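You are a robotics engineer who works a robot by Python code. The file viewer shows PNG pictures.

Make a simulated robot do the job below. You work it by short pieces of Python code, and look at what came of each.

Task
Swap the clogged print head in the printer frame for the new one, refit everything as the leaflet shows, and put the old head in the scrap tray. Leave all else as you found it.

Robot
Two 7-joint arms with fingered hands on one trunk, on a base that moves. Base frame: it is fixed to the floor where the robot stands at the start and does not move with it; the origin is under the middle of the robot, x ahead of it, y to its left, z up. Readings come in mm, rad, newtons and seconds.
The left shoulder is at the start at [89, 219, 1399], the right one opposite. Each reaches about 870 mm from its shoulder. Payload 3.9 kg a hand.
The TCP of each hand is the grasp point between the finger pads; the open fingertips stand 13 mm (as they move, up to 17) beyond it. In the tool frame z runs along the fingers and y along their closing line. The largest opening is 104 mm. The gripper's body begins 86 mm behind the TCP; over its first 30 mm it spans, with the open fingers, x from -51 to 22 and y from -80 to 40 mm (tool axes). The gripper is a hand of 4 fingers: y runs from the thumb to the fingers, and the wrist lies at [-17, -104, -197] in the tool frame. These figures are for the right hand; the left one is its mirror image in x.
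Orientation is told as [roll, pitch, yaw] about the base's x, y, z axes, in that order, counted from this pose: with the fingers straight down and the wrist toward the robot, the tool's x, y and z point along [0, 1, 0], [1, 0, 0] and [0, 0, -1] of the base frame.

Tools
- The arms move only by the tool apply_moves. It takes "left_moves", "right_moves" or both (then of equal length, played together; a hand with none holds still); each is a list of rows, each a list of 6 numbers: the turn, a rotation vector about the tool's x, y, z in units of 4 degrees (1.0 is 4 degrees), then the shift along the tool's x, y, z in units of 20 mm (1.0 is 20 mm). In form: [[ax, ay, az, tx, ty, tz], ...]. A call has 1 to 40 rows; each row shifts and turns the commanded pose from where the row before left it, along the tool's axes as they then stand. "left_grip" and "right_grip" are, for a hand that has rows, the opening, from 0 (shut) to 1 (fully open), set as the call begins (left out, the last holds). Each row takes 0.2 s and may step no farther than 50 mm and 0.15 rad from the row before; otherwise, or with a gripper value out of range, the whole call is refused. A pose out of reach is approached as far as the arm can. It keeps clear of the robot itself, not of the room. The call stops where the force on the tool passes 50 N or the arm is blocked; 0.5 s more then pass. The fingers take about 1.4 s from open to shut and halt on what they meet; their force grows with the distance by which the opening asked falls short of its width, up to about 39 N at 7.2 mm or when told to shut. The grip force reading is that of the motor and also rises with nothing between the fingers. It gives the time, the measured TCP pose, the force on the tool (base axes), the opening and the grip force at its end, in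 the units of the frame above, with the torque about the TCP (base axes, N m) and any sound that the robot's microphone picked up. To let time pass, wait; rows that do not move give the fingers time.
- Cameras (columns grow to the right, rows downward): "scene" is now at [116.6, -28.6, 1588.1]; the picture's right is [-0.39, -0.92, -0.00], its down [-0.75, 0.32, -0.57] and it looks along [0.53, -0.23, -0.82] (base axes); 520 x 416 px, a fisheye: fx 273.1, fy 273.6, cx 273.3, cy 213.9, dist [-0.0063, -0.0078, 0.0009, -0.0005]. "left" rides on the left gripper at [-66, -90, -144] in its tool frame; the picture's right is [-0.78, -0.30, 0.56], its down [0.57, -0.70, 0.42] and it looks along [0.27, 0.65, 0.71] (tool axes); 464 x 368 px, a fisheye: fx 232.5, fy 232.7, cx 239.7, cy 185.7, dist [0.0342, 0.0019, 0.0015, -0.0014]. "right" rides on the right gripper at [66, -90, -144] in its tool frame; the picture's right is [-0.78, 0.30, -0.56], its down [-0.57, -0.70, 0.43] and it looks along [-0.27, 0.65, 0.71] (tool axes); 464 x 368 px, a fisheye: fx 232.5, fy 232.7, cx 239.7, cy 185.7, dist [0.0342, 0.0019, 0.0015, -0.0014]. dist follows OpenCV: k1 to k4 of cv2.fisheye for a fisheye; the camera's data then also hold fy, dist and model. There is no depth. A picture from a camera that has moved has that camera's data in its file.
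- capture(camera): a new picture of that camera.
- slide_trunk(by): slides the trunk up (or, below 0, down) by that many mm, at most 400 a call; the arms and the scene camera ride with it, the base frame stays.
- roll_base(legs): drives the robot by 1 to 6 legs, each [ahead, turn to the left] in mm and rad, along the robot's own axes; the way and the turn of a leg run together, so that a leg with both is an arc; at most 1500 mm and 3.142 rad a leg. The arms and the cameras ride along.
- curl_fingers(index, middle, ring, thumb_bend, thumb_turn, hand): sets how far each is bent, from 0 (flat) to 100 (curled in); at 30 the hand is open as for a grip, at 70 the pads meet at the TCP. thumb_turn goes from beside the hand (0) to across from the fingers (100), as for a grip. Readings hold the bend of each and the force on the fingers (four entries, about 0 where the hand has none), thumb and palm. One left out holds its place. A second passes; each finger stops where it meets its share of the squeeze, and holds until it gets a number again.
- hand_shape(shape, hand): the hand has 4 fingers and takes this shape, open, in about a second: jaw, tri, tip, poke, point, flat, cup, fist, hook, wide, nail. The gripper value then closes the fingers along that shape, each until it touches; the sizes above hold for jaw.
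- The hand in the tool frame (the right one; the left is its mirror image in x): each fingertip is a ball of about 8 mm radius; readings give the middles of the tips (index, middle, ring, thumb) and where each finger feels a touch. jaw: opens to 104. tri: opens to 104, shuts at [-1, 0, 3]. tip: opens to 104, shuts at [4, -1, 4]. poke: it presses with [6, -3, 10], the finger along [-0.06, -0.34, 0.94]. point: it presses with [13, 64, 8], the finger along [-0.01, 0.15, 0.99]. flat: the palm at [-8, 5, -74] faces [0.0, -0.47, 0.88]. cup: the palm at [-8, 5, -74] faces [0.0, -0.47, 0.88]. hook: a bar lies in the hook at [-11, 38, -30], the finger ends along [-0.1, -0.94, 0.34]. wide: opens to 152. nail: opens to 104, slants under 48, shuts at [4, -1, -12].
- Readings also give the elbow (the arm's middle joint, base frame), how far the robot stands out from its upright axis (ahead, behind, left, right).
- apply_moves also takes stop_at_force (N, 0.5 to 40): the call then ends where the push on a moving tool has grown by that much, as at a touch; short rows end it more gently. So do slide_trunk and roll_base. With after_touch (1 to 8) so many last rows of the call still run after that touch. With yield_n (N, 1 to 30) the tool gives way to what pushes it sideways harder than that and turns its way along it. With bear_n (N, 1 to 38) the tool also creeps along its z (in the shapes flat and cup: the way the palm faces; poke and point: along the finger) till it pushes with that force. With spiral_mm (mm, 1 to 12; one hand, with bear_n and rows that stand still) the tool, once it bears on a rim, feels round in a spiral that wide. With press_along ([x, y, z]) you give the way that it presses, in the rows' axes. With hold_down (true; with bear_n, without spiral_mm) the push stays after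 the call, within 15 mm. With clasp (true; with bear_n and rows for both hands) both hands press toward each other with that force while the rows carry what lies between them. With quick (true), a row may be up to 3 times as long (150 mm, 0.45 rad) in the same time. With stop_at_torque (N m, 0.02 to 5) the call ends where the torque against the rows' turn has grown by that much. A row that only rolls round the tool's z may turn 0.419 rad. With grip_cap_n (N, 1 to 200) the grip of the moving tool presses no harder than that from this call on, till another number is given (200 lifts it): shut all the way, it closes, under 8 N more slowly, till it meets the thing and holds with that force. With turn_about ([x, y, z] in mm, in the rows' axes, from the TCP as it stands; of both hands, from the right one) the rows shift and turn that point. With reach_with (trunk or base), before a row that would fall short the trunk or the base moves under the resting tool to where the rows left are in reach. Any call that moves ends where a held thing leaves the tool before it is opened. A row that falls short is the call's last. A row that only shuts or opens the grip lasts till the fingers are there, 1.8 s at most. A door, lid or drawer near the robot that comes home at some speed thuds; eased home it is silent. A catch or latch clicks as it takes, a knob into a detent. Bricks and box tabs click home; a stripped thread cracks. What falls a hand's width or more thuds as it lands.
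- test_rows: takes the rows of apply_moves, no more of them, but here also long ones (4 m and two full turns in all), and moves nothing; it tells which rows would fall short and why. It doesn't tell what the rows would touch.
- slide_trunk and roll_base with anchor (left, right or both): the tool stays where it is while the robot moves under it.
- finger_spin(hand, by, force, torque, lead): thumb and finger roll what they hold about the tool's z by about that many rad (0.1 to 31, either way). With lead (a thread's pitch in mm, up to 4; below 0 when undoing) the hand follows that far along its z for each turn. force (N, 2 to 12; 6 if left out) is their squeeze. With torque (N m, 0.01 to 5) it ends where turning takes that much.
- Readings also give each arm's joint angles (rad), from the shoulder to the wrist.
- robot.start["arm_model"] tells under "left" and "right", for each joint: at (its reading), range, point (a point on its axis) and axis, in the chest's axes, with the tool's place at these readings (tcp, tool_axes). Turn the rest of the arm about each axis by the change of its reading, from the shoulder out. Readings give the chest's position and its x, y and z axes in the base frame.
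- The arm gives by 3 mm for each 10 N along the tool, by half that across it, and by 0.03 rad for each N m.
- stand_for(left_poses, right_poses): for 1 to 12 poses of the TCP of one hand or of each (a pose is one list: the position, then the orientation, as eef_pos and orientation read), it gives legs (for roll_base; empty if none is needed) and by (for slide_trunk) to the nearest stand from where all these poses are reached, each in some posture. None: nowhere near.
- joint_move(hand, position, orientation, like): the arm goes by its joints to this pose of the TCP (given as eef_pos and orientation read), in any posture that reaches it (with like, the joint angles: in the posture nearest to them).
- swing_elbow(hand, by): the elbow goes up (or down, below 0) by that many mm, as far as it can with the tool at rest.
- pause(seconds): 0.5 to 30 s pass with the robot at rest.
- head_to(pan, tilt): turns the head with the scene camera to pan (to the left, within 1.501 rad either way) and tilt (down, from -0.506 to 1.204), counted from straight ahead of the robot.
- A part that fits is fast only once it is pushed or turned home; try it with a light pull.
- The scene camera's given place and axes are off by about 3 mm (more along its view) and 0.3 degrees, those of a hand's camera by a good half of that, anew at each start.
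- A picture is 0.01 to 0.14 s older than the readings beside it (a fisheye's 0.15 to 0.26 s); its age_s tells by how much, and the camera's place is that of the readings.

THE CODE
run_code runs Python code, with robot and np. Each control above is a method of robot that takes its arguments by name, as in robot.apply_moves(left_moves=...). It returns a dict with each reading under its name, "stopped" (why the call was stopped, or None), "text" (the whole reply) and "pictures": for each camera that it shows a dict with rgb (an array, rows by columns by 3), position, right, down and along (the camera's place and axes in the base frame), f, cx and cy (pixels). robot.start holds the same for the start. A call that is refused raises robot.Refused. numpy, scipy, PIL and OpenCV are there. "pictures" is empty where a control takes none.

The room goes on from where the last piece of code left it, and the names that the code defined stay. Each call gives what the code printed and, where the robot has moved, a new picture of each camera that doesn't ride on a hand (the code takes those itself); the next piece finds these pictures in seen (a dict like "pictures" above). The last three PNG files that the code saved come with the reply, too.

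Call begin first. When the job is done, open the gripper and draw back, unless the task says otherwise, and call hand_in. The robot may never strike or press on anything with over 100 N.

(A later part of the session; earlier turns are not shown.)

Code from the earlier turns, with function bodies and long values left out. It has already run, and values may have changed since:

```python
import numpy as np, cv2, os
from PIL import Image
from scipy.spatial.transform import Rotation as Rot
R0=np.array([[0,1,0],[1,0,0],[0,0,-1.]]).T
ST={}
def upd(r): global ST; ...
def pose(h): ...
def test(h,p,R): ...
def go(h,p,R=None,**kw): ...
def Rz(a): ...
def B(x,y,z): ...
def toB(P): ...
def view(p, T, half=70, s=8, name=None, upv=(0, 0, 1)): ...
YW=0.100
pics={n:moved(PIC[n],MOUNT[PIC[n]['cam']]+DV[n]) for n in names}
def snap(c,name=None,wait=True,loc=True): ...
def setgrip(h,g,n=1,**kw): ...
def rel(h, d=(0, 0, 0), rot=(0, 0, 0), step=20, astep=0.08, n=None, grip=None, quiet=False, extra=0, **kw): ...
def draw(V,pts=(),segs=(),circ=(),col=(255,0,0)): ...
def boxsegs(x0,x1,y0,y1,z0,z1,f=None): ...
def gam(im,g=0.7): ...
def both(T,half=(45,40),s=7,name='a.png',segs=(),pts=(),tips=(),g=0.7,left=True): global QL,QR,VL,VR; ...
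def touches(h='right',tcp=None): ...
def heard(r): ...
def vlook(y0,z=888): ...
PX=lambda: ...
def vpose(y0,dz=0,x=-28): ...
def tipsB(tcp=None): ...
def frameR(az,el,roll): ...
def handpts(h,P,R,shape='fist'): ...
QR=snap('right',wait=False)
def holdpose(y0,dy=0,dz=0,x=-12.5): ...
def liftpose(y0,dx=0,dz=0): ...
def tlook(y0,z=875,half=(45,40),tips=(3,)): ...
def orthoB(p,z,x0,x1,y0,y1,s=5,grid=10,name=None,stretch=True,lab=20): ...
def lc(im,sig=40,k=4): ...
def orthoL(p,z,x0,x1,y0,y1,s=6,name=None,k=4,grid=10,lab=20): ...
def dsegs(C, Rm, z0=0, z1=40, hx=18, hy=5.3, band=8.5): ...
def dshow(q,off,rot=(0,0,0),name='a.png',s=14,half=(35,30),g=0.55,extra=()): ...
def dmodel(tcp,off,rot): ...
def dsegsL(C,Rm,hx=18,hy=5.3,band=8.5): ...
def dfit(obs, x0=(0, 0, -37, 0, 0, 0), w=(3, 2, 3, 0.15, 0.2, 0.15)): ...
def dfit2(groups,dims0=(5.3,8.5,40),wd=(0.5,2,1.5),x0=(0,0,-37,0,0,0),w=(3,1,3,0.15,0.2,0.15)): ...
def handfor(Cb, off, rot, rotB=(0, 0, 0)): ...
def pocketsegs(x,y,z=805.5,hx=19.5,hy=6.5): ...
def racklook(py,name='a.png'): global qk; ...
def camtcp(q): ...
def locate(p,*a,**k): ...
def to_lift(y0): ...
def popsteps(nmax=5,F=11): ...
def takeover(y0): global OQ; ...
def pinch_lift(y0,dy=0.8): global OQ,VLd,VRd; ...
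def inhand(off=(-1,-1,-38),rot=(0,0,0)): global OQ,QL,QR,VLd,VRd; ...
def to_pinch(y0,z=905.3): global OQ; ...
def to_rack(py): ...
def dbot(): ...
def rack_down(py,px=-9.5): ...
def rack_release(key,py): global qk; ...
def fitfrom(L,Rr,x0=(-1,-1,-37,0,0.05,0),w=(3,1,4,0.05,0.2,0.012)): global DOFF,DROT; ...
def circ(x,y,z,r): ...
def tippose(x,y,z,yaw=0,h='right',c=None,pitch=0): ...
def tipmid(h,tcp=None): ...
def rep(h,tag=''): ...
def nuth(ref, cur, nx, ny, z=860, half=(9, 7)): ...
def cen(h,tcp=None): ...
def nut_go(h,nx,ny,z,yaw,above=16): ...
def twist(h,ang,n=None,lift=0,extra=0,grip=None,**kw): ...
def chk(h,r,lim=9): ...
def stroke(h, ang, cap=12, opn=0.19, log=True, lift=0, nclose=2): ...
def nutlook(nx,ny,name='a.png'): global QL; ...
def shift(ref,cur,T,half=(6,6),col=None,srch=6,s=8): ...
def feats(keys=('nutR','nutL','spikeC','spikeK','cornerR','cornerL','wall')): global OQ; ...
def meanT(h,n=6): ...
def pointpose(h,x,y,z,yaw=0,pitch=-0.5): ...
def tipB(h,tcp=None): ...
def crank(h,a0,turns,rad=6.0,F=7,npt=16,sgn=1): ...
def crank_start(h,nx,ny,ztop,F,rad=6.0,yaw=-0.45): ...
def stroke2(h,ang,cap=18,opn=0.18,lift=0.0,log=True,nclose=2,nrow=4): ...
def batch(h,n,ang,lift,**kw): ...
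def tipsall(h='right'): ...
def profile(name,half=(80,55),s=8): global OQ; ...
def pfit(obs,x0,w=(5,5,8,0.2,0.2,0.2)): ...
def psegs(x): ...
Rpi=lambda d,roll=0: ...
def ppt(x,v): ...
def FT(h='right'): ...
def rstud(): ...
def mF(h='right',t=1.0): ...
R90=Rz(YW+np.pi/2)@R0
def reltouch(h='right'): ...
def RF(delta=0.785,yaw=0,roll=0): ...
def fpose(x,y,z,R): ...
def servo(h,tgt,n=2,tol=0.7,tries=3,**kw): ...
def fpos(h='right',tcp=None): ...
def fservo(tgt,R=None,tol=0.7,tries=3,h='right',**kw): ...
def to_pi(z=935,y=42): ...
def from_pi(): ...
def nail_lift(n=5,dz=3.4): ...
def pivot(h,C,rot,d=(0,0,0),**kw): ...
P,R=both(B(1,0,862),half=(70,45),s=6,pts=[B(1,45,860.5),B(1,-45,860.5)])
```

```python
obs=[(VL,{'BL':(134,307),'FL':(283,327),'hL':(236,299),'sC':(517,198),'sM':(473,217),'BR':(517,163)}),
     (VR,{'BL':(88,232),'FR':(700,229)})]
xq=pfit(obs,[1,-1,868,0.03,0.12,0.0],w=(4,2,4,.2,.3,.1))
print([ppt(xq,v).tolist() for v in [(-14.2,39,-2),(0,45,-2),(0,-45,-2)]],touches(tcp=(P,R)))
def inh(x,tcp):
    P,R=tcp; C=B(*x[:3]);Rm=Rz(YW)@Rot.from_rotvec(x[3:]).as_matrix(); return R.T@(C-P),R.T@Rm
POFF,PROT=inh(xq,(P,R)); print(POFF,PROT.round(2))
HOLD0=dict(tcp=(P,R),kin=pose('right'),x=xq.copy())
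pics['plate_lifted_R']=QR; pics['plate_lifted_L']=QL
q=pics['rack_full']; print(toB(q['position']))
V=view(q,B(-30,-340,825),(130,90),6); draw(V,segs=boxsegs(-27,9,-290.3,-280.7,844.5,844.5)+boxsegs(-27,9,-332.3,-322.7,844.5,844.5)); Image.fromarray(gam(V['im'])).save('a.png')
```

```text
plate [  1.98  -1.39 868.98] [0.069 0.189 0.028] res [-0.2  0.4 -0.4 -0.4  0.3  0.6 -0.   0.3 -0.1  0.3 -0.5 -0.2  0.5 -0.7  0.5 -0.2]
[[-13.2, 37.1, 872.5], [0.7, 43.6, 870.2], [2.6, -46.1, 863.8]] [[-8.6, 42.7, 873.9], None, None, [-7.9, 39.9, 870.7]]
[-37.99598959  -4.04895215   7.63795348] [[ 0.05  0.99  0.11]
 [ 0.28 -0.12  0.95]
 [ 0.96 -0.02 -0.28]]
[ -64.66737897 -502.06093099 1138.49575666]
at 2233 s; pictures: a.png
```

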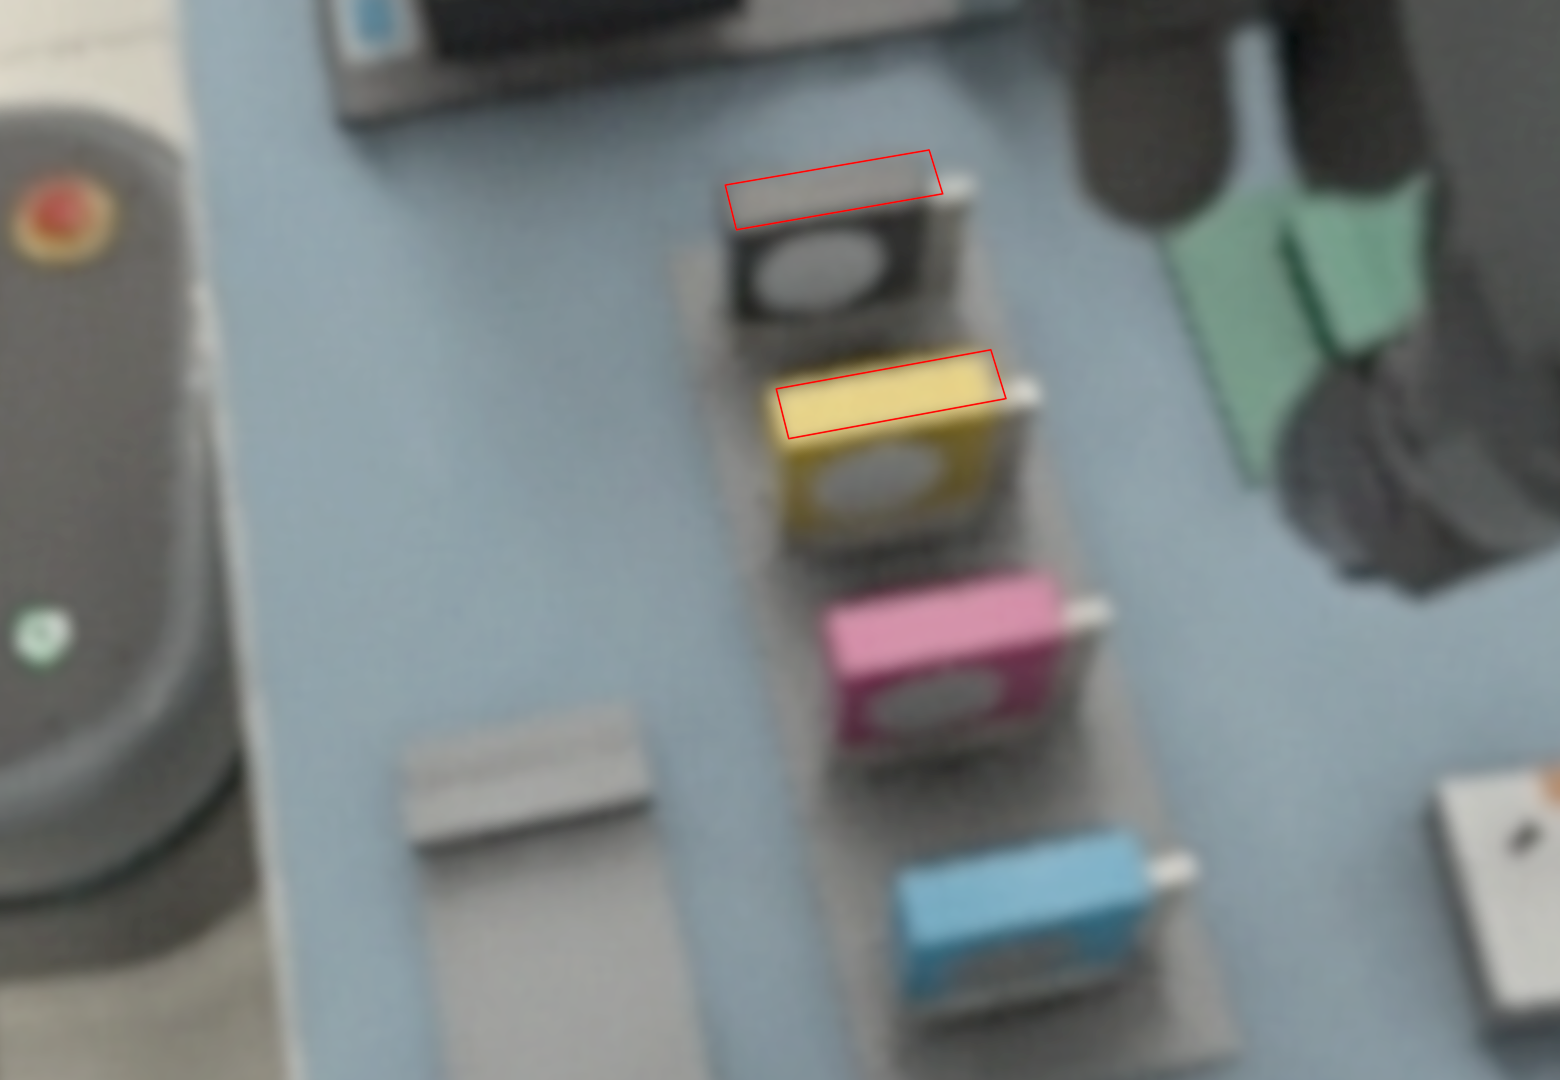

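```python
def plate_now(tcp=None):
    P,R=tcp or pose('right'); C=toB(P+R@POFF); return np.r_[C,Rot.from_matrix(Rz(-YW)@R@PROT).as_rotvec()]
def held(r=None,fmin=3):
    f=ST['right_finger forces']
    if f[4]<fmin or (r is not None and r['stopped']): rep('right'); raise RuntimeError('check grip: %s %s'%(f,r and r['stopped']))
print(plate_now().round(2))
r=rel('right',(-8,0,15),step=4,quiet=True,stop_at_force=3); held(r)
r=rel('right',(0,0,68),step=7,quiet=True); held(r); rep('right'); print(reltouch())
print(test('right',pose('right')[0]+Rz(YW)@[0,-305,0],pose('right')[1]))
r=rel('right',(0,-305,0),step=10,quiet=True); held(r); rep('right'); print(reltouch(),plate_now().round(2))
q=snap('right'); x=plate_now(q['tcp']); print(x.round(2))
V=view(q,B(-10,-300,880),(110,90),5); V['im']=gam(V['im']); draw(V,segs=boxsegs(-27,9,-290.3,-280.7,844.5,844.5)+boxsegs(-27,9,-332.3,-322.7,844.5,844.5)+psegs(x)[0]); Image.fromarray(V['im']).save('a.png')
```

```text
[  1.03  -0.69 867.33   0.06   0.19   0.03]
 B [-10.5  37.6 963.9] yaw -0.34 F [ 0.   0.2 -0.9] Tz 0.03 gap 4.3 ff [6.1, 0.1, 0.0, 0.0, 6.7] [] 
[[0.0, -5.0, 8.1], None, None, [0.2, 3.5, -4.4]]
every row is in reach
right fingertips at the last pose, as now bent (base frame): [[548.0, -327.0, 964.0], [549.0, -344.0, 962.0], [511.0, -367.0, 978.0], [555.0, -328.0, 946.0]]
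 B [  -7.5 -268.1  964.3] yaw -0.34 F [-1.6 -0.9 -1.1] Tz -0.01 gap 4.3 ff [5.9, 0.0, 0.0, 0.0, 6.6] [] 
[[0.3, -4.8, 7.4], None, None, [0.7, 4.3, -3.8]] [  -4.3  -304.68  951.37    0.06    0.18    0.03]
locate right 54 near 0 med 0.16 dtcp [0.5 2.1 1.2] drot [0.0015 0.0031 0.0001]
[  -3.76 -305.16  952.96    0.06    0.19    0.03]
at 2244 s; pictures: scene, a.png
```

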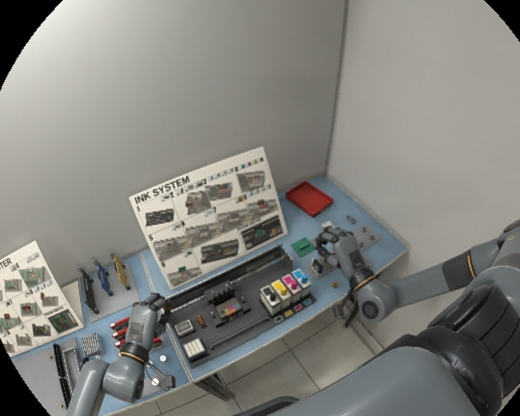

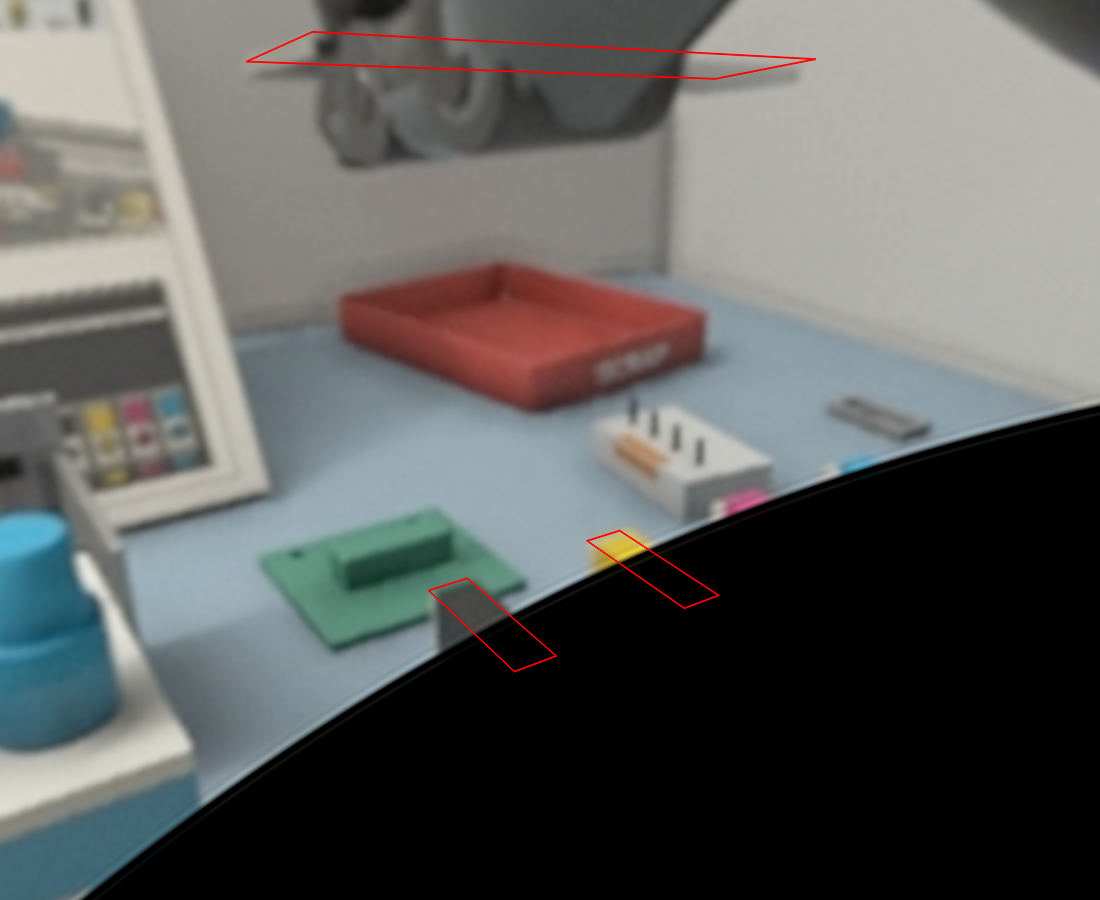

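```python
def plate_to(tgt,rot=(0,0,0),x=None,**kw):
    x=plate_now() if x is None else x
    return pivot('right',x[:3],rot,np.array(tgt,float)-x[:3],**kw)
r=plate_to((-10,-306,900),rot=(-0.04,-0.05,-0.03),x=x,step=7,stop_at_force=3); held(r)
r=rel('right',(0,0,-38),step=5,quiet=True,stop_at_force=2); held(r); rep('right')
q=snap('right'); x=plate_now(q['tcp']); print(x.round(2))
V=view(q,B(-10,-300,850),(80,55),7); V['im']=gam(V['im']); draw(V,segs=boxsegs(-27,9,-290.3,-280.7,844.5,844.5)+boxsegs(-27,9,-332.3,-322.7,844.5,844.5)+psegs(x)[0]); Image.fromarray(V['im']).save('a.png')
```

```text
B [ -14.6 -267.3  871.7] yaw -0.33 F [ 0.3  0.5 -0.4] Tz -0.04 gap 4.3 ff [6.0, 0.1, 0.0, 0.0, 6.6] [] 
locate right 13 near 1 med 0.2 dtcp [-0.3  0.9  0.2] drot [ 0.0039  0.0028 -0.0031]
[ -11.08 -304.6   862.51    0.03    0.14   -0.  ]
at 2249 s; pictures: scene, a.png
```

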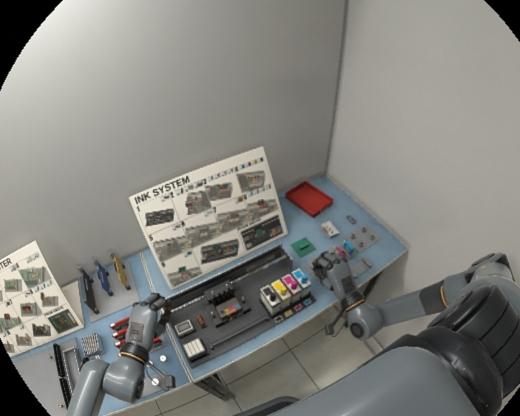

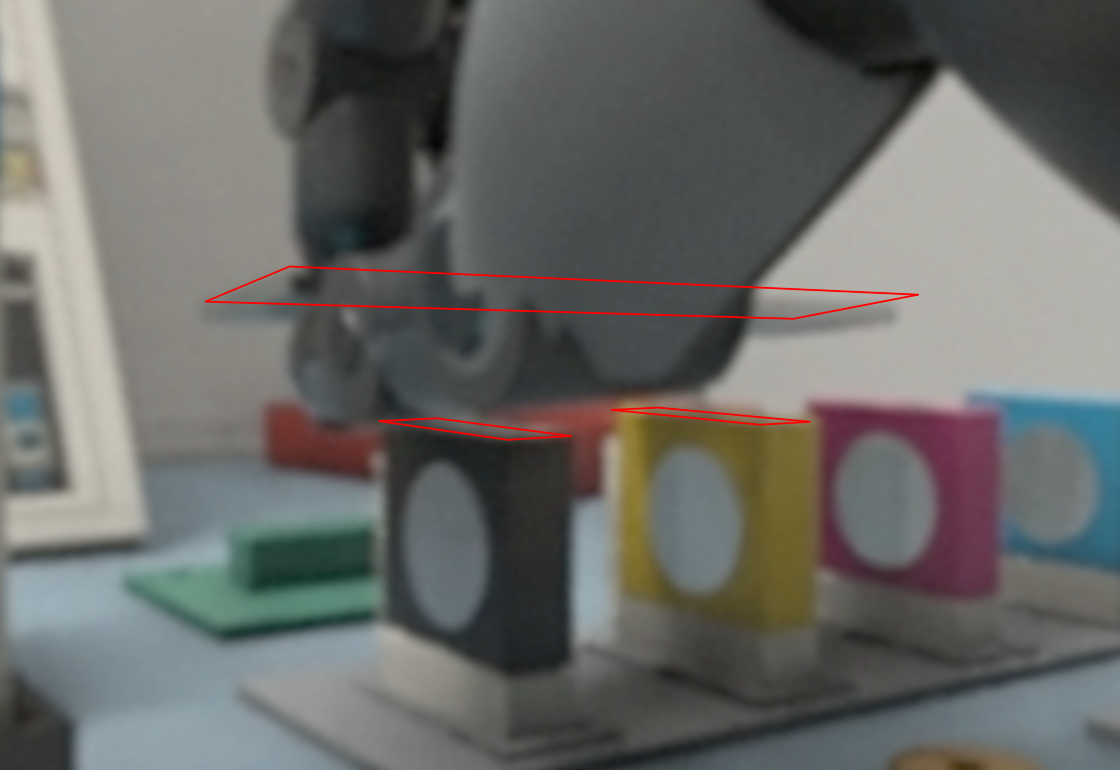

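```python
r=rel('right',(1,-1,-9),n=4,quiet=True,stop_at_force=1.5); held(r); print(plate_now().round(2))
for i in range(6):
    r=rel('right',(0,0,-1.3),n=2,extra=1,quiet=True); F=mF(t=0.5); print(plate_now().round(2),F.round(1),FT()[1].round(2),ST['right_finger forces'])
    if F[2]>0.15: break
q=snap('right'); x=plate_now(q['tcp']); print(x.round(2))
V=view(q,B(-10,-300,850),(80,55),7); V['im']=gam(V['im']); Image.fromarray(V['im']).save('a.png')
```

```text
[  -9.85 -306.96  851.21    0.02    0.13   -0.  ]
[ -10.89 -305.73  849.77    0.02    0.14    0.  ] [-0.1 -0.  -0.9] [0.02 0.03 0.02] [6.0, 0.1, 0.0, 0.0, 6.6, 0.0]
[  -9.07 -307.94  848.      0.02    0.14   -0.  ] [-0.1 -0.3 -0.2] [ 0.02 -0.02 -0.03] [6.1, 0.0, 0.1, 0.0, 6.7, 0.0]
[ -10.71 -307.    847.18    0.02    0.14   -0.01] [ 0.3 -0.   0. ] [ 0.01 -0.    0.02] [6.3, 0.0, 0.0, 0.1, 6.6, 0.1]
[ -11.14 -305.86  845.87    0.02    0.14   -0.01] [ 0.1  0.5 -0.4] [ 0.01  0.01 -0.02] [6.5, 0.0, 0.1, 0.0, 6.7, 0.1]
[ -10.26 -308.06  844.97    0.02    0.14   -0.01] [0.  0.1 0. ] [0.01 0.03 0.  ] [6.5, 0.1, 0.0, 0.1, 6.8, 0.0]
[ -10.18 -308.25  845.03    0.02    0.14   -0.01] [ 0.   0.1 -0.2] [-0.02 -0.04  0.  ] [6.6, 0.0, 0.0, 0.0, 6.7, 0.0]
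locate right 3 near 0 med 0.14 dtcp [ 0.5 -0.2  1.3] drot [ 0.0054 -0.003  -0.0016]
[ -10.32 -308.22  845.33    0.02    0.14   -0.01]
at 2258 s; pictures: scene, a.png
```

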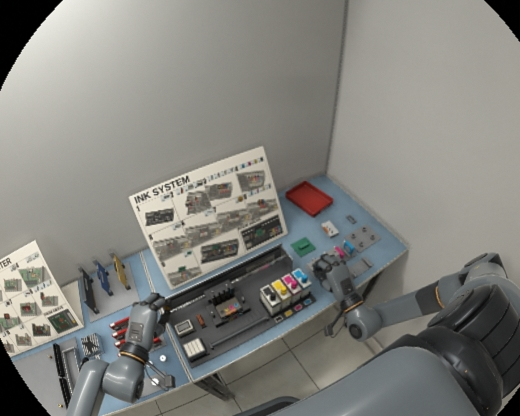

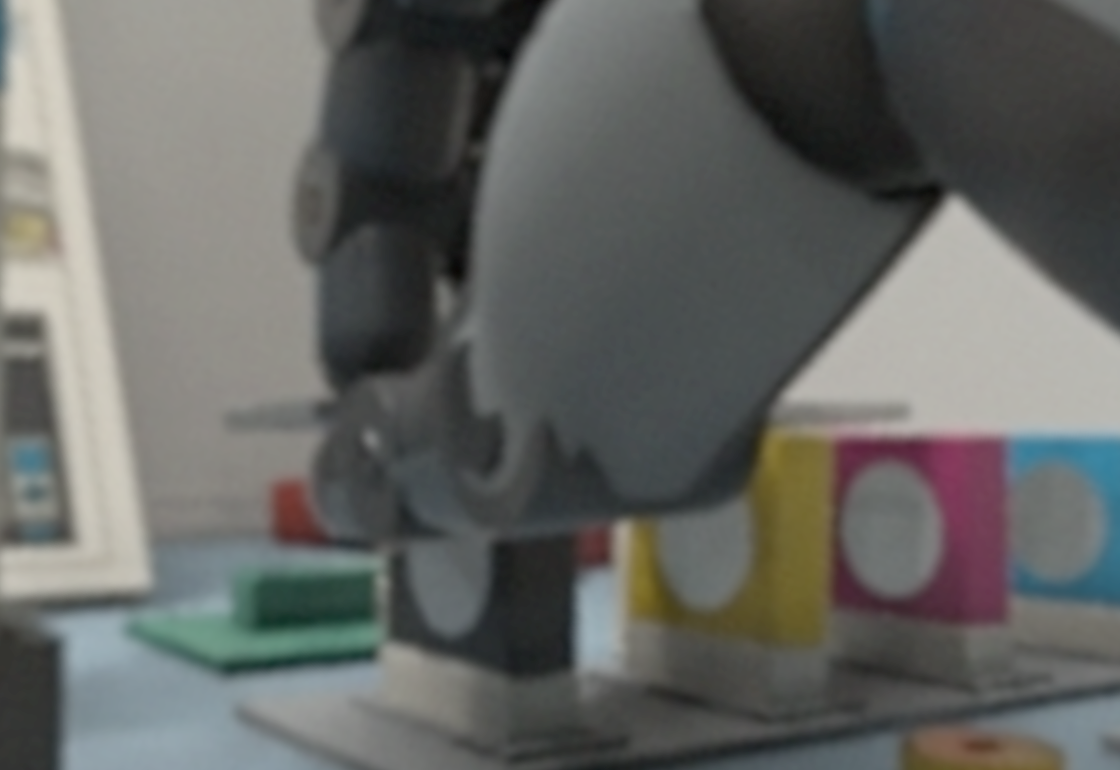

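```python
PARK=dict(kin=pose('right'),tcp=q['tcp'])
r=rel('right',(0,0,0.5),n=1,quiet=True)
r=upd(robot.curl_fingers(thumb_bend=50,hand='right')); rep('right'); print(heard(r),tipsall())
r=rel('right',(0,0,3),n=2,quiet=True,stop_at_force=2)
r=rel('right',(-25,2,0),step=4,quiet=True,stop_at_force=2); print(r['stopped']); rep('right')
r=rel('right',(-10,0,35),step=8,quiet=True,stop_at_force=3); print(r['stopped']); rep('right')
q=snap('right'); pics['parked']=q
V=view(q,B(-10,-300,840),(80,55),7); V['im']=gam(V['im']); draw(V,segs=psegs([-10,-308,846.5,0,0,0])[0]); Image.fromarray(V['im']).save('a.png')
```

```text
B [ -14.4 -272.9  856.1] yaw -0.32 F [-0.7 -0.3  0.1] Tz 0.02 gap 19.0 ff [0.1, 0.0, 0.0, 0.0, 0.1] [] 
[] [[-29.6, -265.4, 852.7], [-27.7, -282.8, 854.5], [-69.7, -299.8, 869.0], [-28.4, -270.4, 818.3]]
None
 B [ -38.1 -269.1  857.6] yaw -0.32 F [ 0.5 -0.   0.6] Tz 0.01 gap 17.4 ff [0.2, 0.0, 0.0, 0.0, 0.0] [] 
None
 B [ -48.1 -268.9  893.1] yaw -0.32 F [ 0.7 -0.3 -0.9] Tz -0.01 gap 17.4 ff [0.0, 0.0, 0.1, 0.1, 0.0] [] 
locate right 40 near 2 med 0.17 dtcp [-0.9 -0.   2.4] drot [ 0.0017  0.0042 -0.0052]
at 2265 s; pictures: scene, a.png
```

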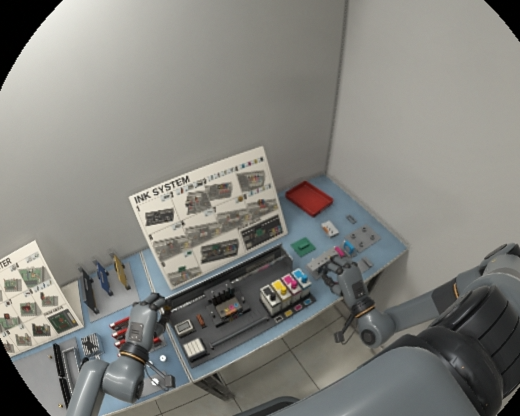

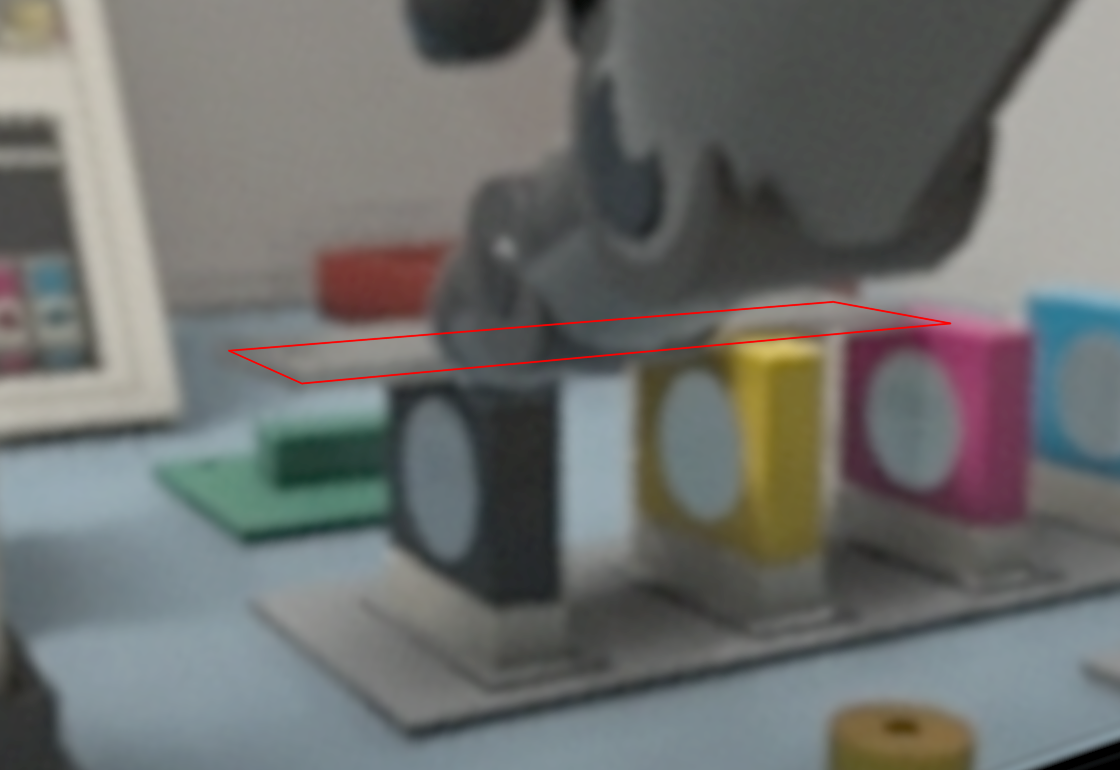

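```python
r=rel('right',(0,0,80),step=15,quiet=True,stop_at_force=4); print(r['stopped'])
r=upd(robot.hand_shape(shape='tri',hand='right')); r=setgrip('right',0.62,n=3,grip_cap_n=12)
r=go('right',B(30,-330,965),Rz(YW)@R0,quiet=True,stop_at_force=5); print(r['stopped'])
q=snap('right'); pics['parked_top']=q; print(toB(q['position']))
V=view(q,B(-10,-300,845),(80,55),7); V['im']=gam(V['im']); draw(V,segs=psegs([-10,-308,846.5,0,0,0])[0]); Image.fromarray(V['im']).save('b.png'); VP=V
r=go('right',B(30,-40,965),Rz(YW)@R0,quiet=True,stop_at_force=5); print(r['stopped'])
P,R=both(B(0,0,845),half=(60,42),s=7); pics['old_R']=QR; pics['old_L']=QL; print(toB(QR['position']))
```

```text
None
None
locate right 43 near 2 med 0.18 dtcp [-1.5  1.1 -1.5] drot [-0.0028  0.0006 -0.0033]
[ -61.51990639 -261.50878805 1111.20611897]
None
locate right 43 near 3 med 0.14 dtcp [ 0.1 -0.7  0.6] drot [-0.0021  0.0004 -0.0014]
vis tcp B [ 31.85 -40.22 962.33] ori [-0.0038  0.0022 -0.0008]
[ -57.3944089    25.85712813 1108.56352613]
at 2289 s; pictures: scene, b.png, a.png
```

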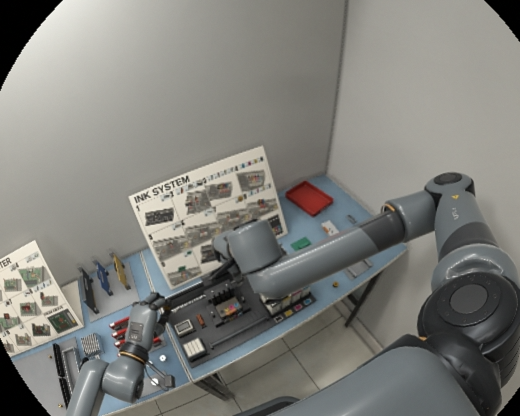

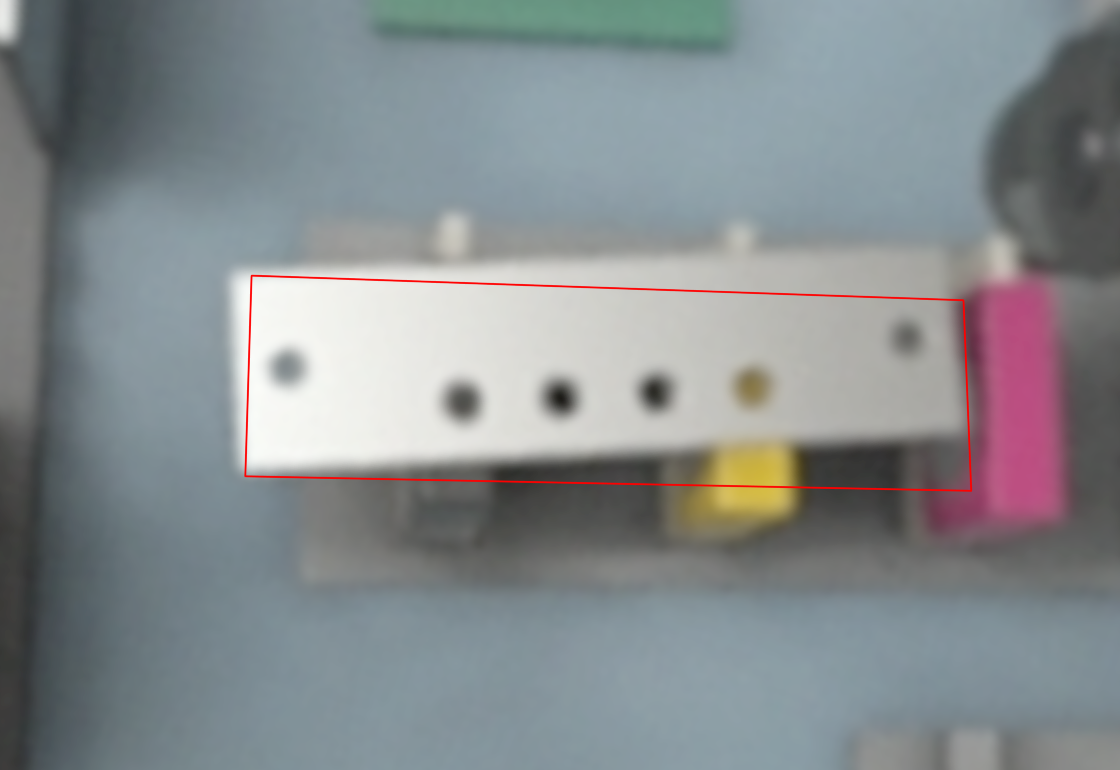

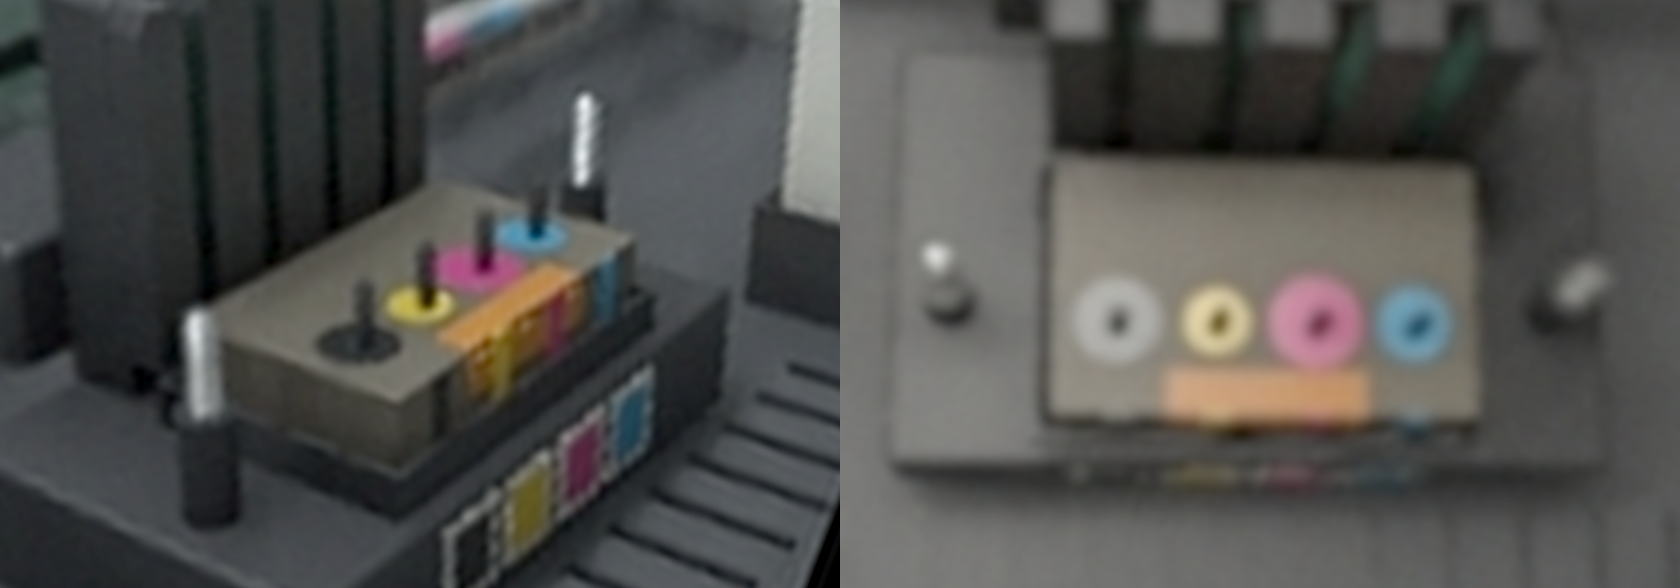

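```python
def vray(V,px):
    Pt=V['T']+V['r']*(px[0]/V['s']-V['hw'])+V['u']*(V['hh']-px[1]/V['s']); o=V['p']['position']; d=Pt-o; return o,d/np.linalg.norm(d)
def tri2(*obs):
    A=np.zeros((3,3));b=np.zeros(3);rays=[vray(V,px) for V,px in obs]
    for o,d in rays: M=np.eye(3)-np.outer(d,d);A+=M;b+=M@o
    X=np.linalg.solve(A,b); return toB(X).round(1),round(max(np.linalg.norm(np.cross(X-o,d)) for o,d in rays),1)
def onz(V,px,z):
    o,d=vray(V,px); return toB(o+d*(z-o[2])/d[2]).round(1)
for n,a,b in [('FL',(398,402),(210,415)),('BL',(197,318),(216,166)),('BR',(440,182),(635,170)),('FR',(632,238),(640,415)),('spK',(362,342),(277,320)),('spC',(533,234),(574,324)),('studL',(200,310),(97,256)),('studR',(587,97),(752,272))]:
    print(n,tri2((VL,a),(VR,b)))
V1=view(QL,B(-5,15,840),(40,28),11);V2=view(QR,B(0,0,845),(45,31),9.4)
im1=lc(V1['im'],60,2.5);im2=lc(V2['im'],60,2.5)
Image.fromarray(np.hstack([im1[:580],im2[:580]])).save('a.png')
```

```text
FL (array([-18.3,  29.4, 847.6]), np.float64(0.0))
BL (array([ 16.7,  29. , 848.4]), np.float64(0.5))
BR (array([ 19. , -31.3, 846.4]), np.float64(0.1))
FR (array([-17. , -31. , 846.8]), np.float64(0.3))
spK (array([ -5. ,  20.2, 847.8]), np.float64(0.3))
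spC (array([ -4.6, -21.9, 847.5]), np.float64(0.2))
studL (array([  0.6,  44.4, 861.1]), np.float64(0.2))
studR (array([  0.4, -44.1, 861.3]), np.float64(0.2))
at 2289 s; pictures: a.png
```

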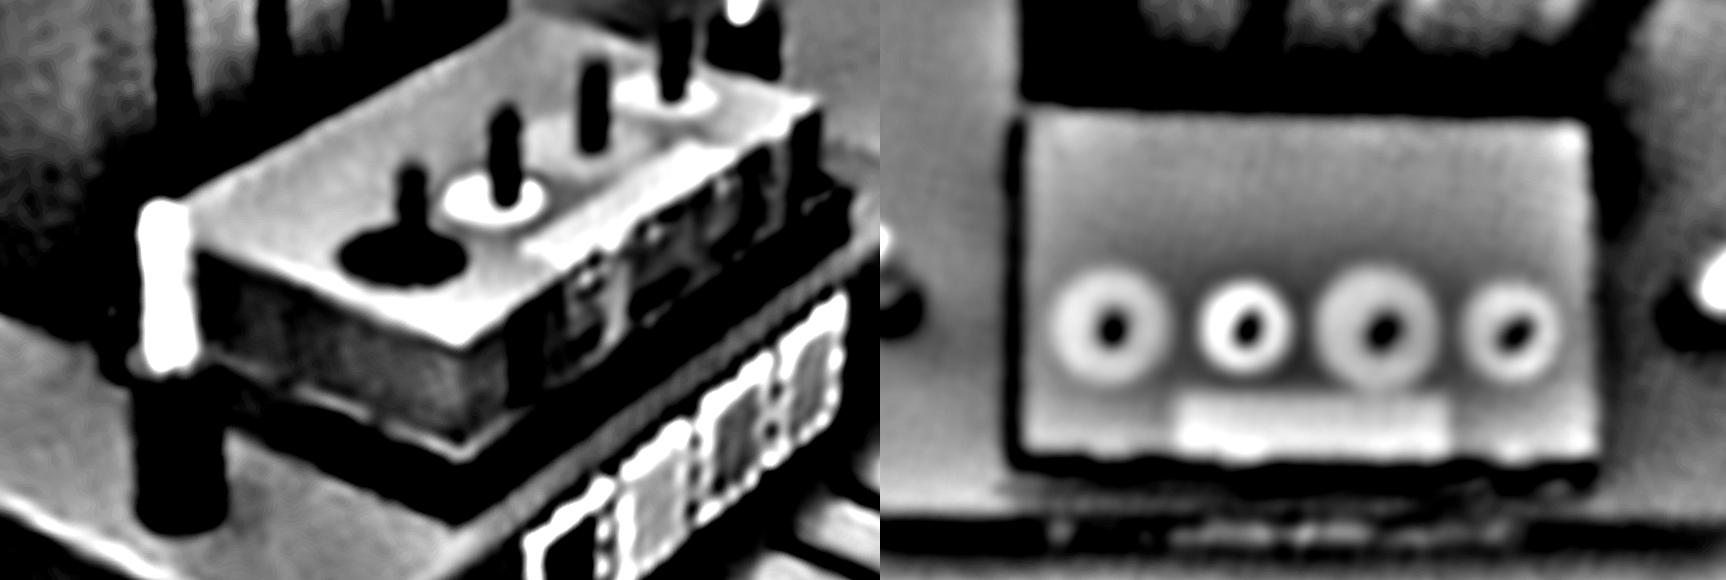

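```python
r=go('right',B(-10,0,960),R90,quiet=True,stop_at_force=5); print(r['stopped'])
for b,t in [(40,42),(44,46),(48,50)]:
    r=upd(robot.curl_fingers(index=b,middle=b,ring=28,thumb_bend=t,hand='right')); print(b,t,ST['right_fingertips'])
r=upd(robot.curl_fingers(index=45,middle=45,ring=28,thumb_bend=45,hand='right')); print(ST['right_fingertips'])
RH=Rz(YW+np.pi/2+0.6)@R0
r=go('right',B(-25,20,915),RH,quiet=True,stop_at_force=4); print(r['stopped'])
P,R=pose('right')
both(P+R@np.array([0,40,-10]),half=(45,40),s=9,tips=(0,1))
```

```text
None
40 42 [[11.0, 45.1, 4.0], [-10.8, 46.9, 3.8], [-30.5, -4.5, -41.8], [-1.4, -44.8, 4.1]]
44 46 [[12.0, 41.8, 4.2], [-11.3, 42.1, 4.9], [-30.1, 2.3, -26.9], [-0.4, -39.2, 2.9]]
48 50 [[10.1, 36.5, 4.1], [-10.5, 35.9, 4.1], [-30.5, 15.8, -16.1], [1.0, -34.8, 3.2]]
[[10.0, 40.0, 3.7], [-11.1, 40.5, 4.1], [-32.8, 32.7, -10.0], [-0.3, -41.1, 4.1]]
None
locate right 2 near 1 med 0.03 dtcp [-2.3  0.6  0.9] drot [ 0.002  -0.0006  0.0004]
vis tcp B [-27.52  20.7  915.36] ori [ 0.0025 -0.0039  2.1711]
tips B [[-58.4, 48.1, 911.8], [-41.3, 60.4, 911.4]]
at 2301 s; pictures: scene, a.png
```

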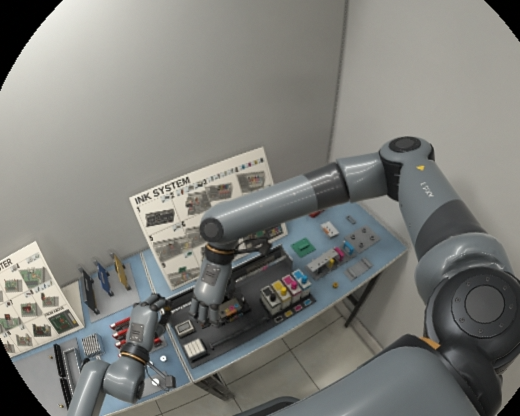

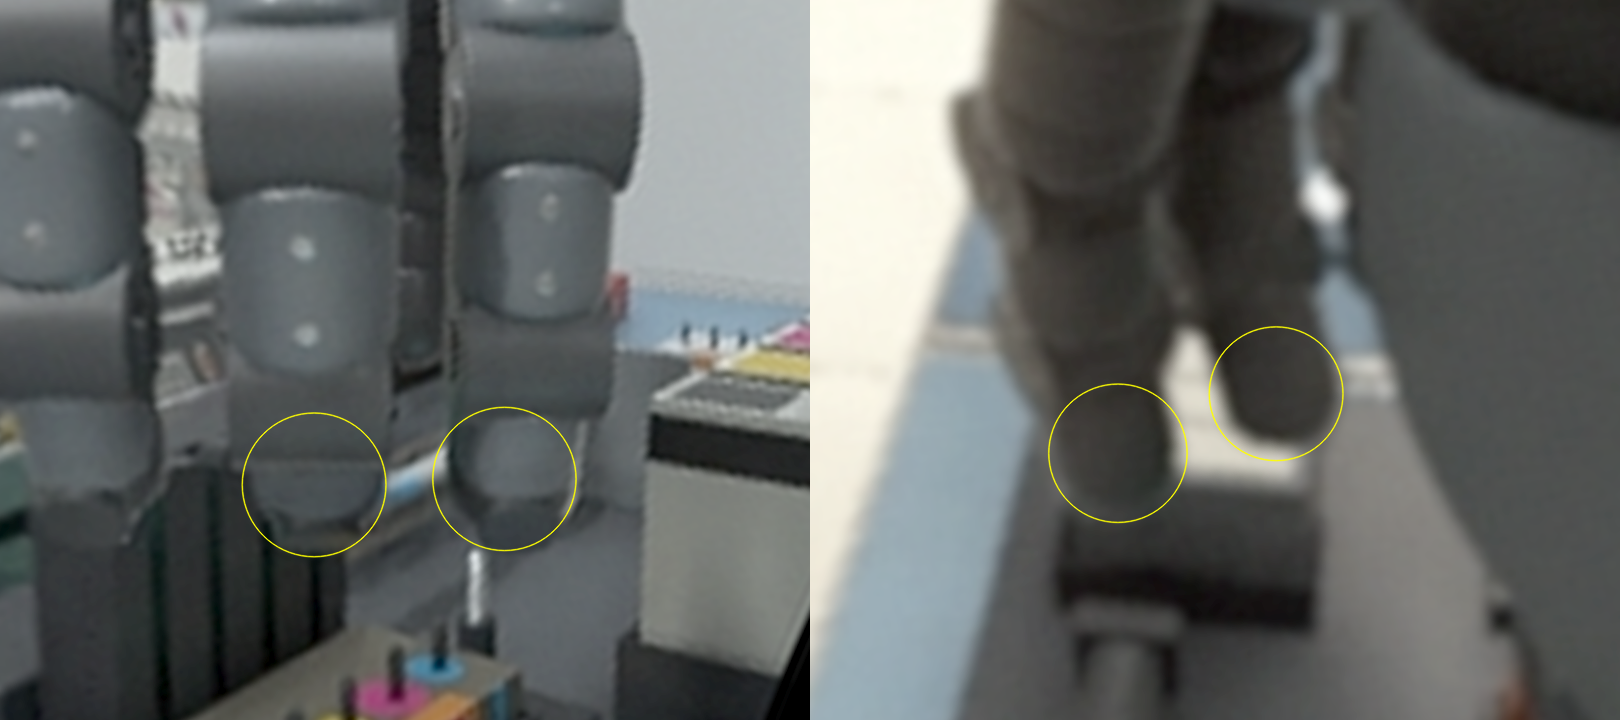

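```python
RH=Rz(YW+np.pi/2-0.14)@R0
r=go('right',B(-10,0,925),RH,quiet=True,stop_at_force=4); print(r['stopped'])
r=upd(robot.curl_fingers(index=36,middle=34,ring=26,thumb_bend=38,hand='right'))
r=upd(robot.curl_fingers(index=45.5,middle=43,ring=26,thumb_bend=44,hand='right')); print(ST['right_fingertips'])
r=go('right',B(-6.4,-0.5,878),RH,step=10,quiet=True,stop_at_force=2); print(r['stopped']); rep('right'); print(tipsall())
P,R=both(B(0,20,858),half=(50,38),s=8,tips=(0,1,3),pts=[B(0.5,45,860.5),B(0.5,-45,860.5)])
```

```text
None
[[10.2, 40.6, 4.3], [-10.8, 43.3, 4.3], [-35.1, 65.2, -1.9], [-0.3, -43.4, 2.6]]
None
 B [ -4.1  -3.9 879.4] yaw 1.43 F [ 0.4 -0.5  0. ] Tz -0.02 gap 69.0 ff [0.0, 0.1, 0.0, 0.0, 0.0] [] 
[[-8.3, 37.8, 875.1], [12.9, 37.4, 875.2], [40.0, 55.6, 881.6], [-10.1, -46.9, 876.7]]
locate right 4 near 1 med 0.07 dtcp [-2.1  0.1  0.7] drot [-0.0005  0.0005 -0.0042]
vis tcp B [ -5.24  -1.38 879.99] ori [-0.0043 -0.0005  1.4224]
tips B [[-9.3, 40.3, 875.7], [11.9, 39.9, 875.8], [-11.3, -44.3, 877.4]]
at 2308 s; pictures: scene, a.png
```

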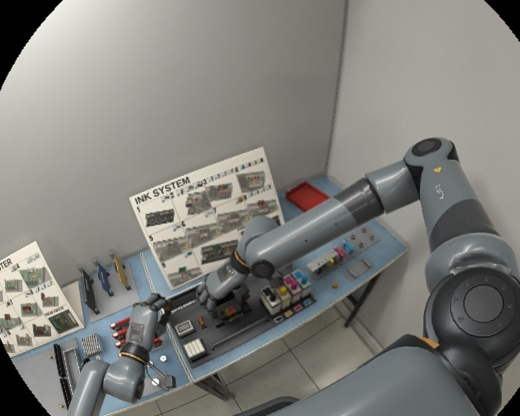

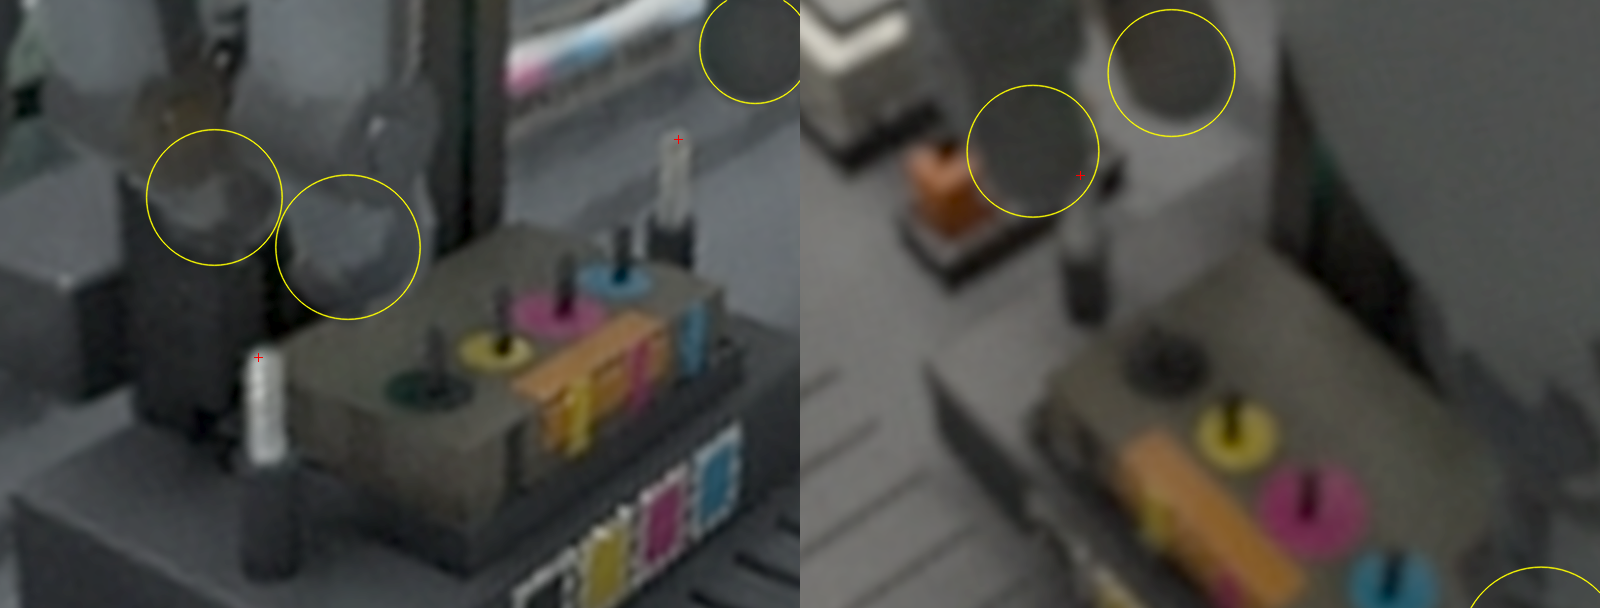

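```python
r=rel('right',(-1.5,0.3,-14),n=7,quiet=True,stop_at_force=1.5); print(r['stopped']); rep('right')
if not r['stopped']:
    r=rel('right',(0,0,-8),n=6,quiet=True,stop_at_force=1.5); print(r['stopped']); rep('right')
if not r['stopped']:
    r=rel('right',(0,0,-8.5),n=8,extra=1,quiet=True,stop_at_force=1.5); print(r['stopped']); rep('right')
print(tipsall(),touches())
P,R=both(B(0,20,850),half=(50,38),s=8,tips=(0,1,3))
```

```text
None
 B [ -4.4  -1.9 863.4] yaw 1.43 F [-0.5  0.2  0.1] Tz 0.0 gap 69.0 ff [0.0, 0.0, 0.0, 0.0, 0.0] [] 
None
 B [ -6.7  -1.7 855.8] yaw 1.43 F [-0.9  0.3 -0.9] Tz 0.0 gap 69.0 ff [0.0, 0.0, 0.0, 0.1, 0.1] [] 
None
 B [ -6.1  -1.8 847.5] yaw 1.43 F [-0.1  0.2  0.4] Tz -0.03 gap 69.0 ff [0.1, 0.4, 0.1, 0.0, 0.1] [] 
[[-10.3, 39.9, 843.2], [10.9, 39.5, 843.3], [38.0, 57.7, 849.7], [-12.1, -44.8, 844.8]] [None, [4.3, 42.0, 844.4], None, None]
locate right 2 near 1 med 0.02 dtcp [-2.1  0.5  0.1] drot [ 0.0002  0.0003 -0.0032]
vis tcp B [ -7.12  -0.16 848.94] ori [-0.0052 -0.0006  1.4217]
tips B [[-11.2, 41.5, 844.6], [10.2, 41.9, 843.9], [-13.3, -43.1, 846.3]]
at 2314 s; pictures: scene, a.png
```

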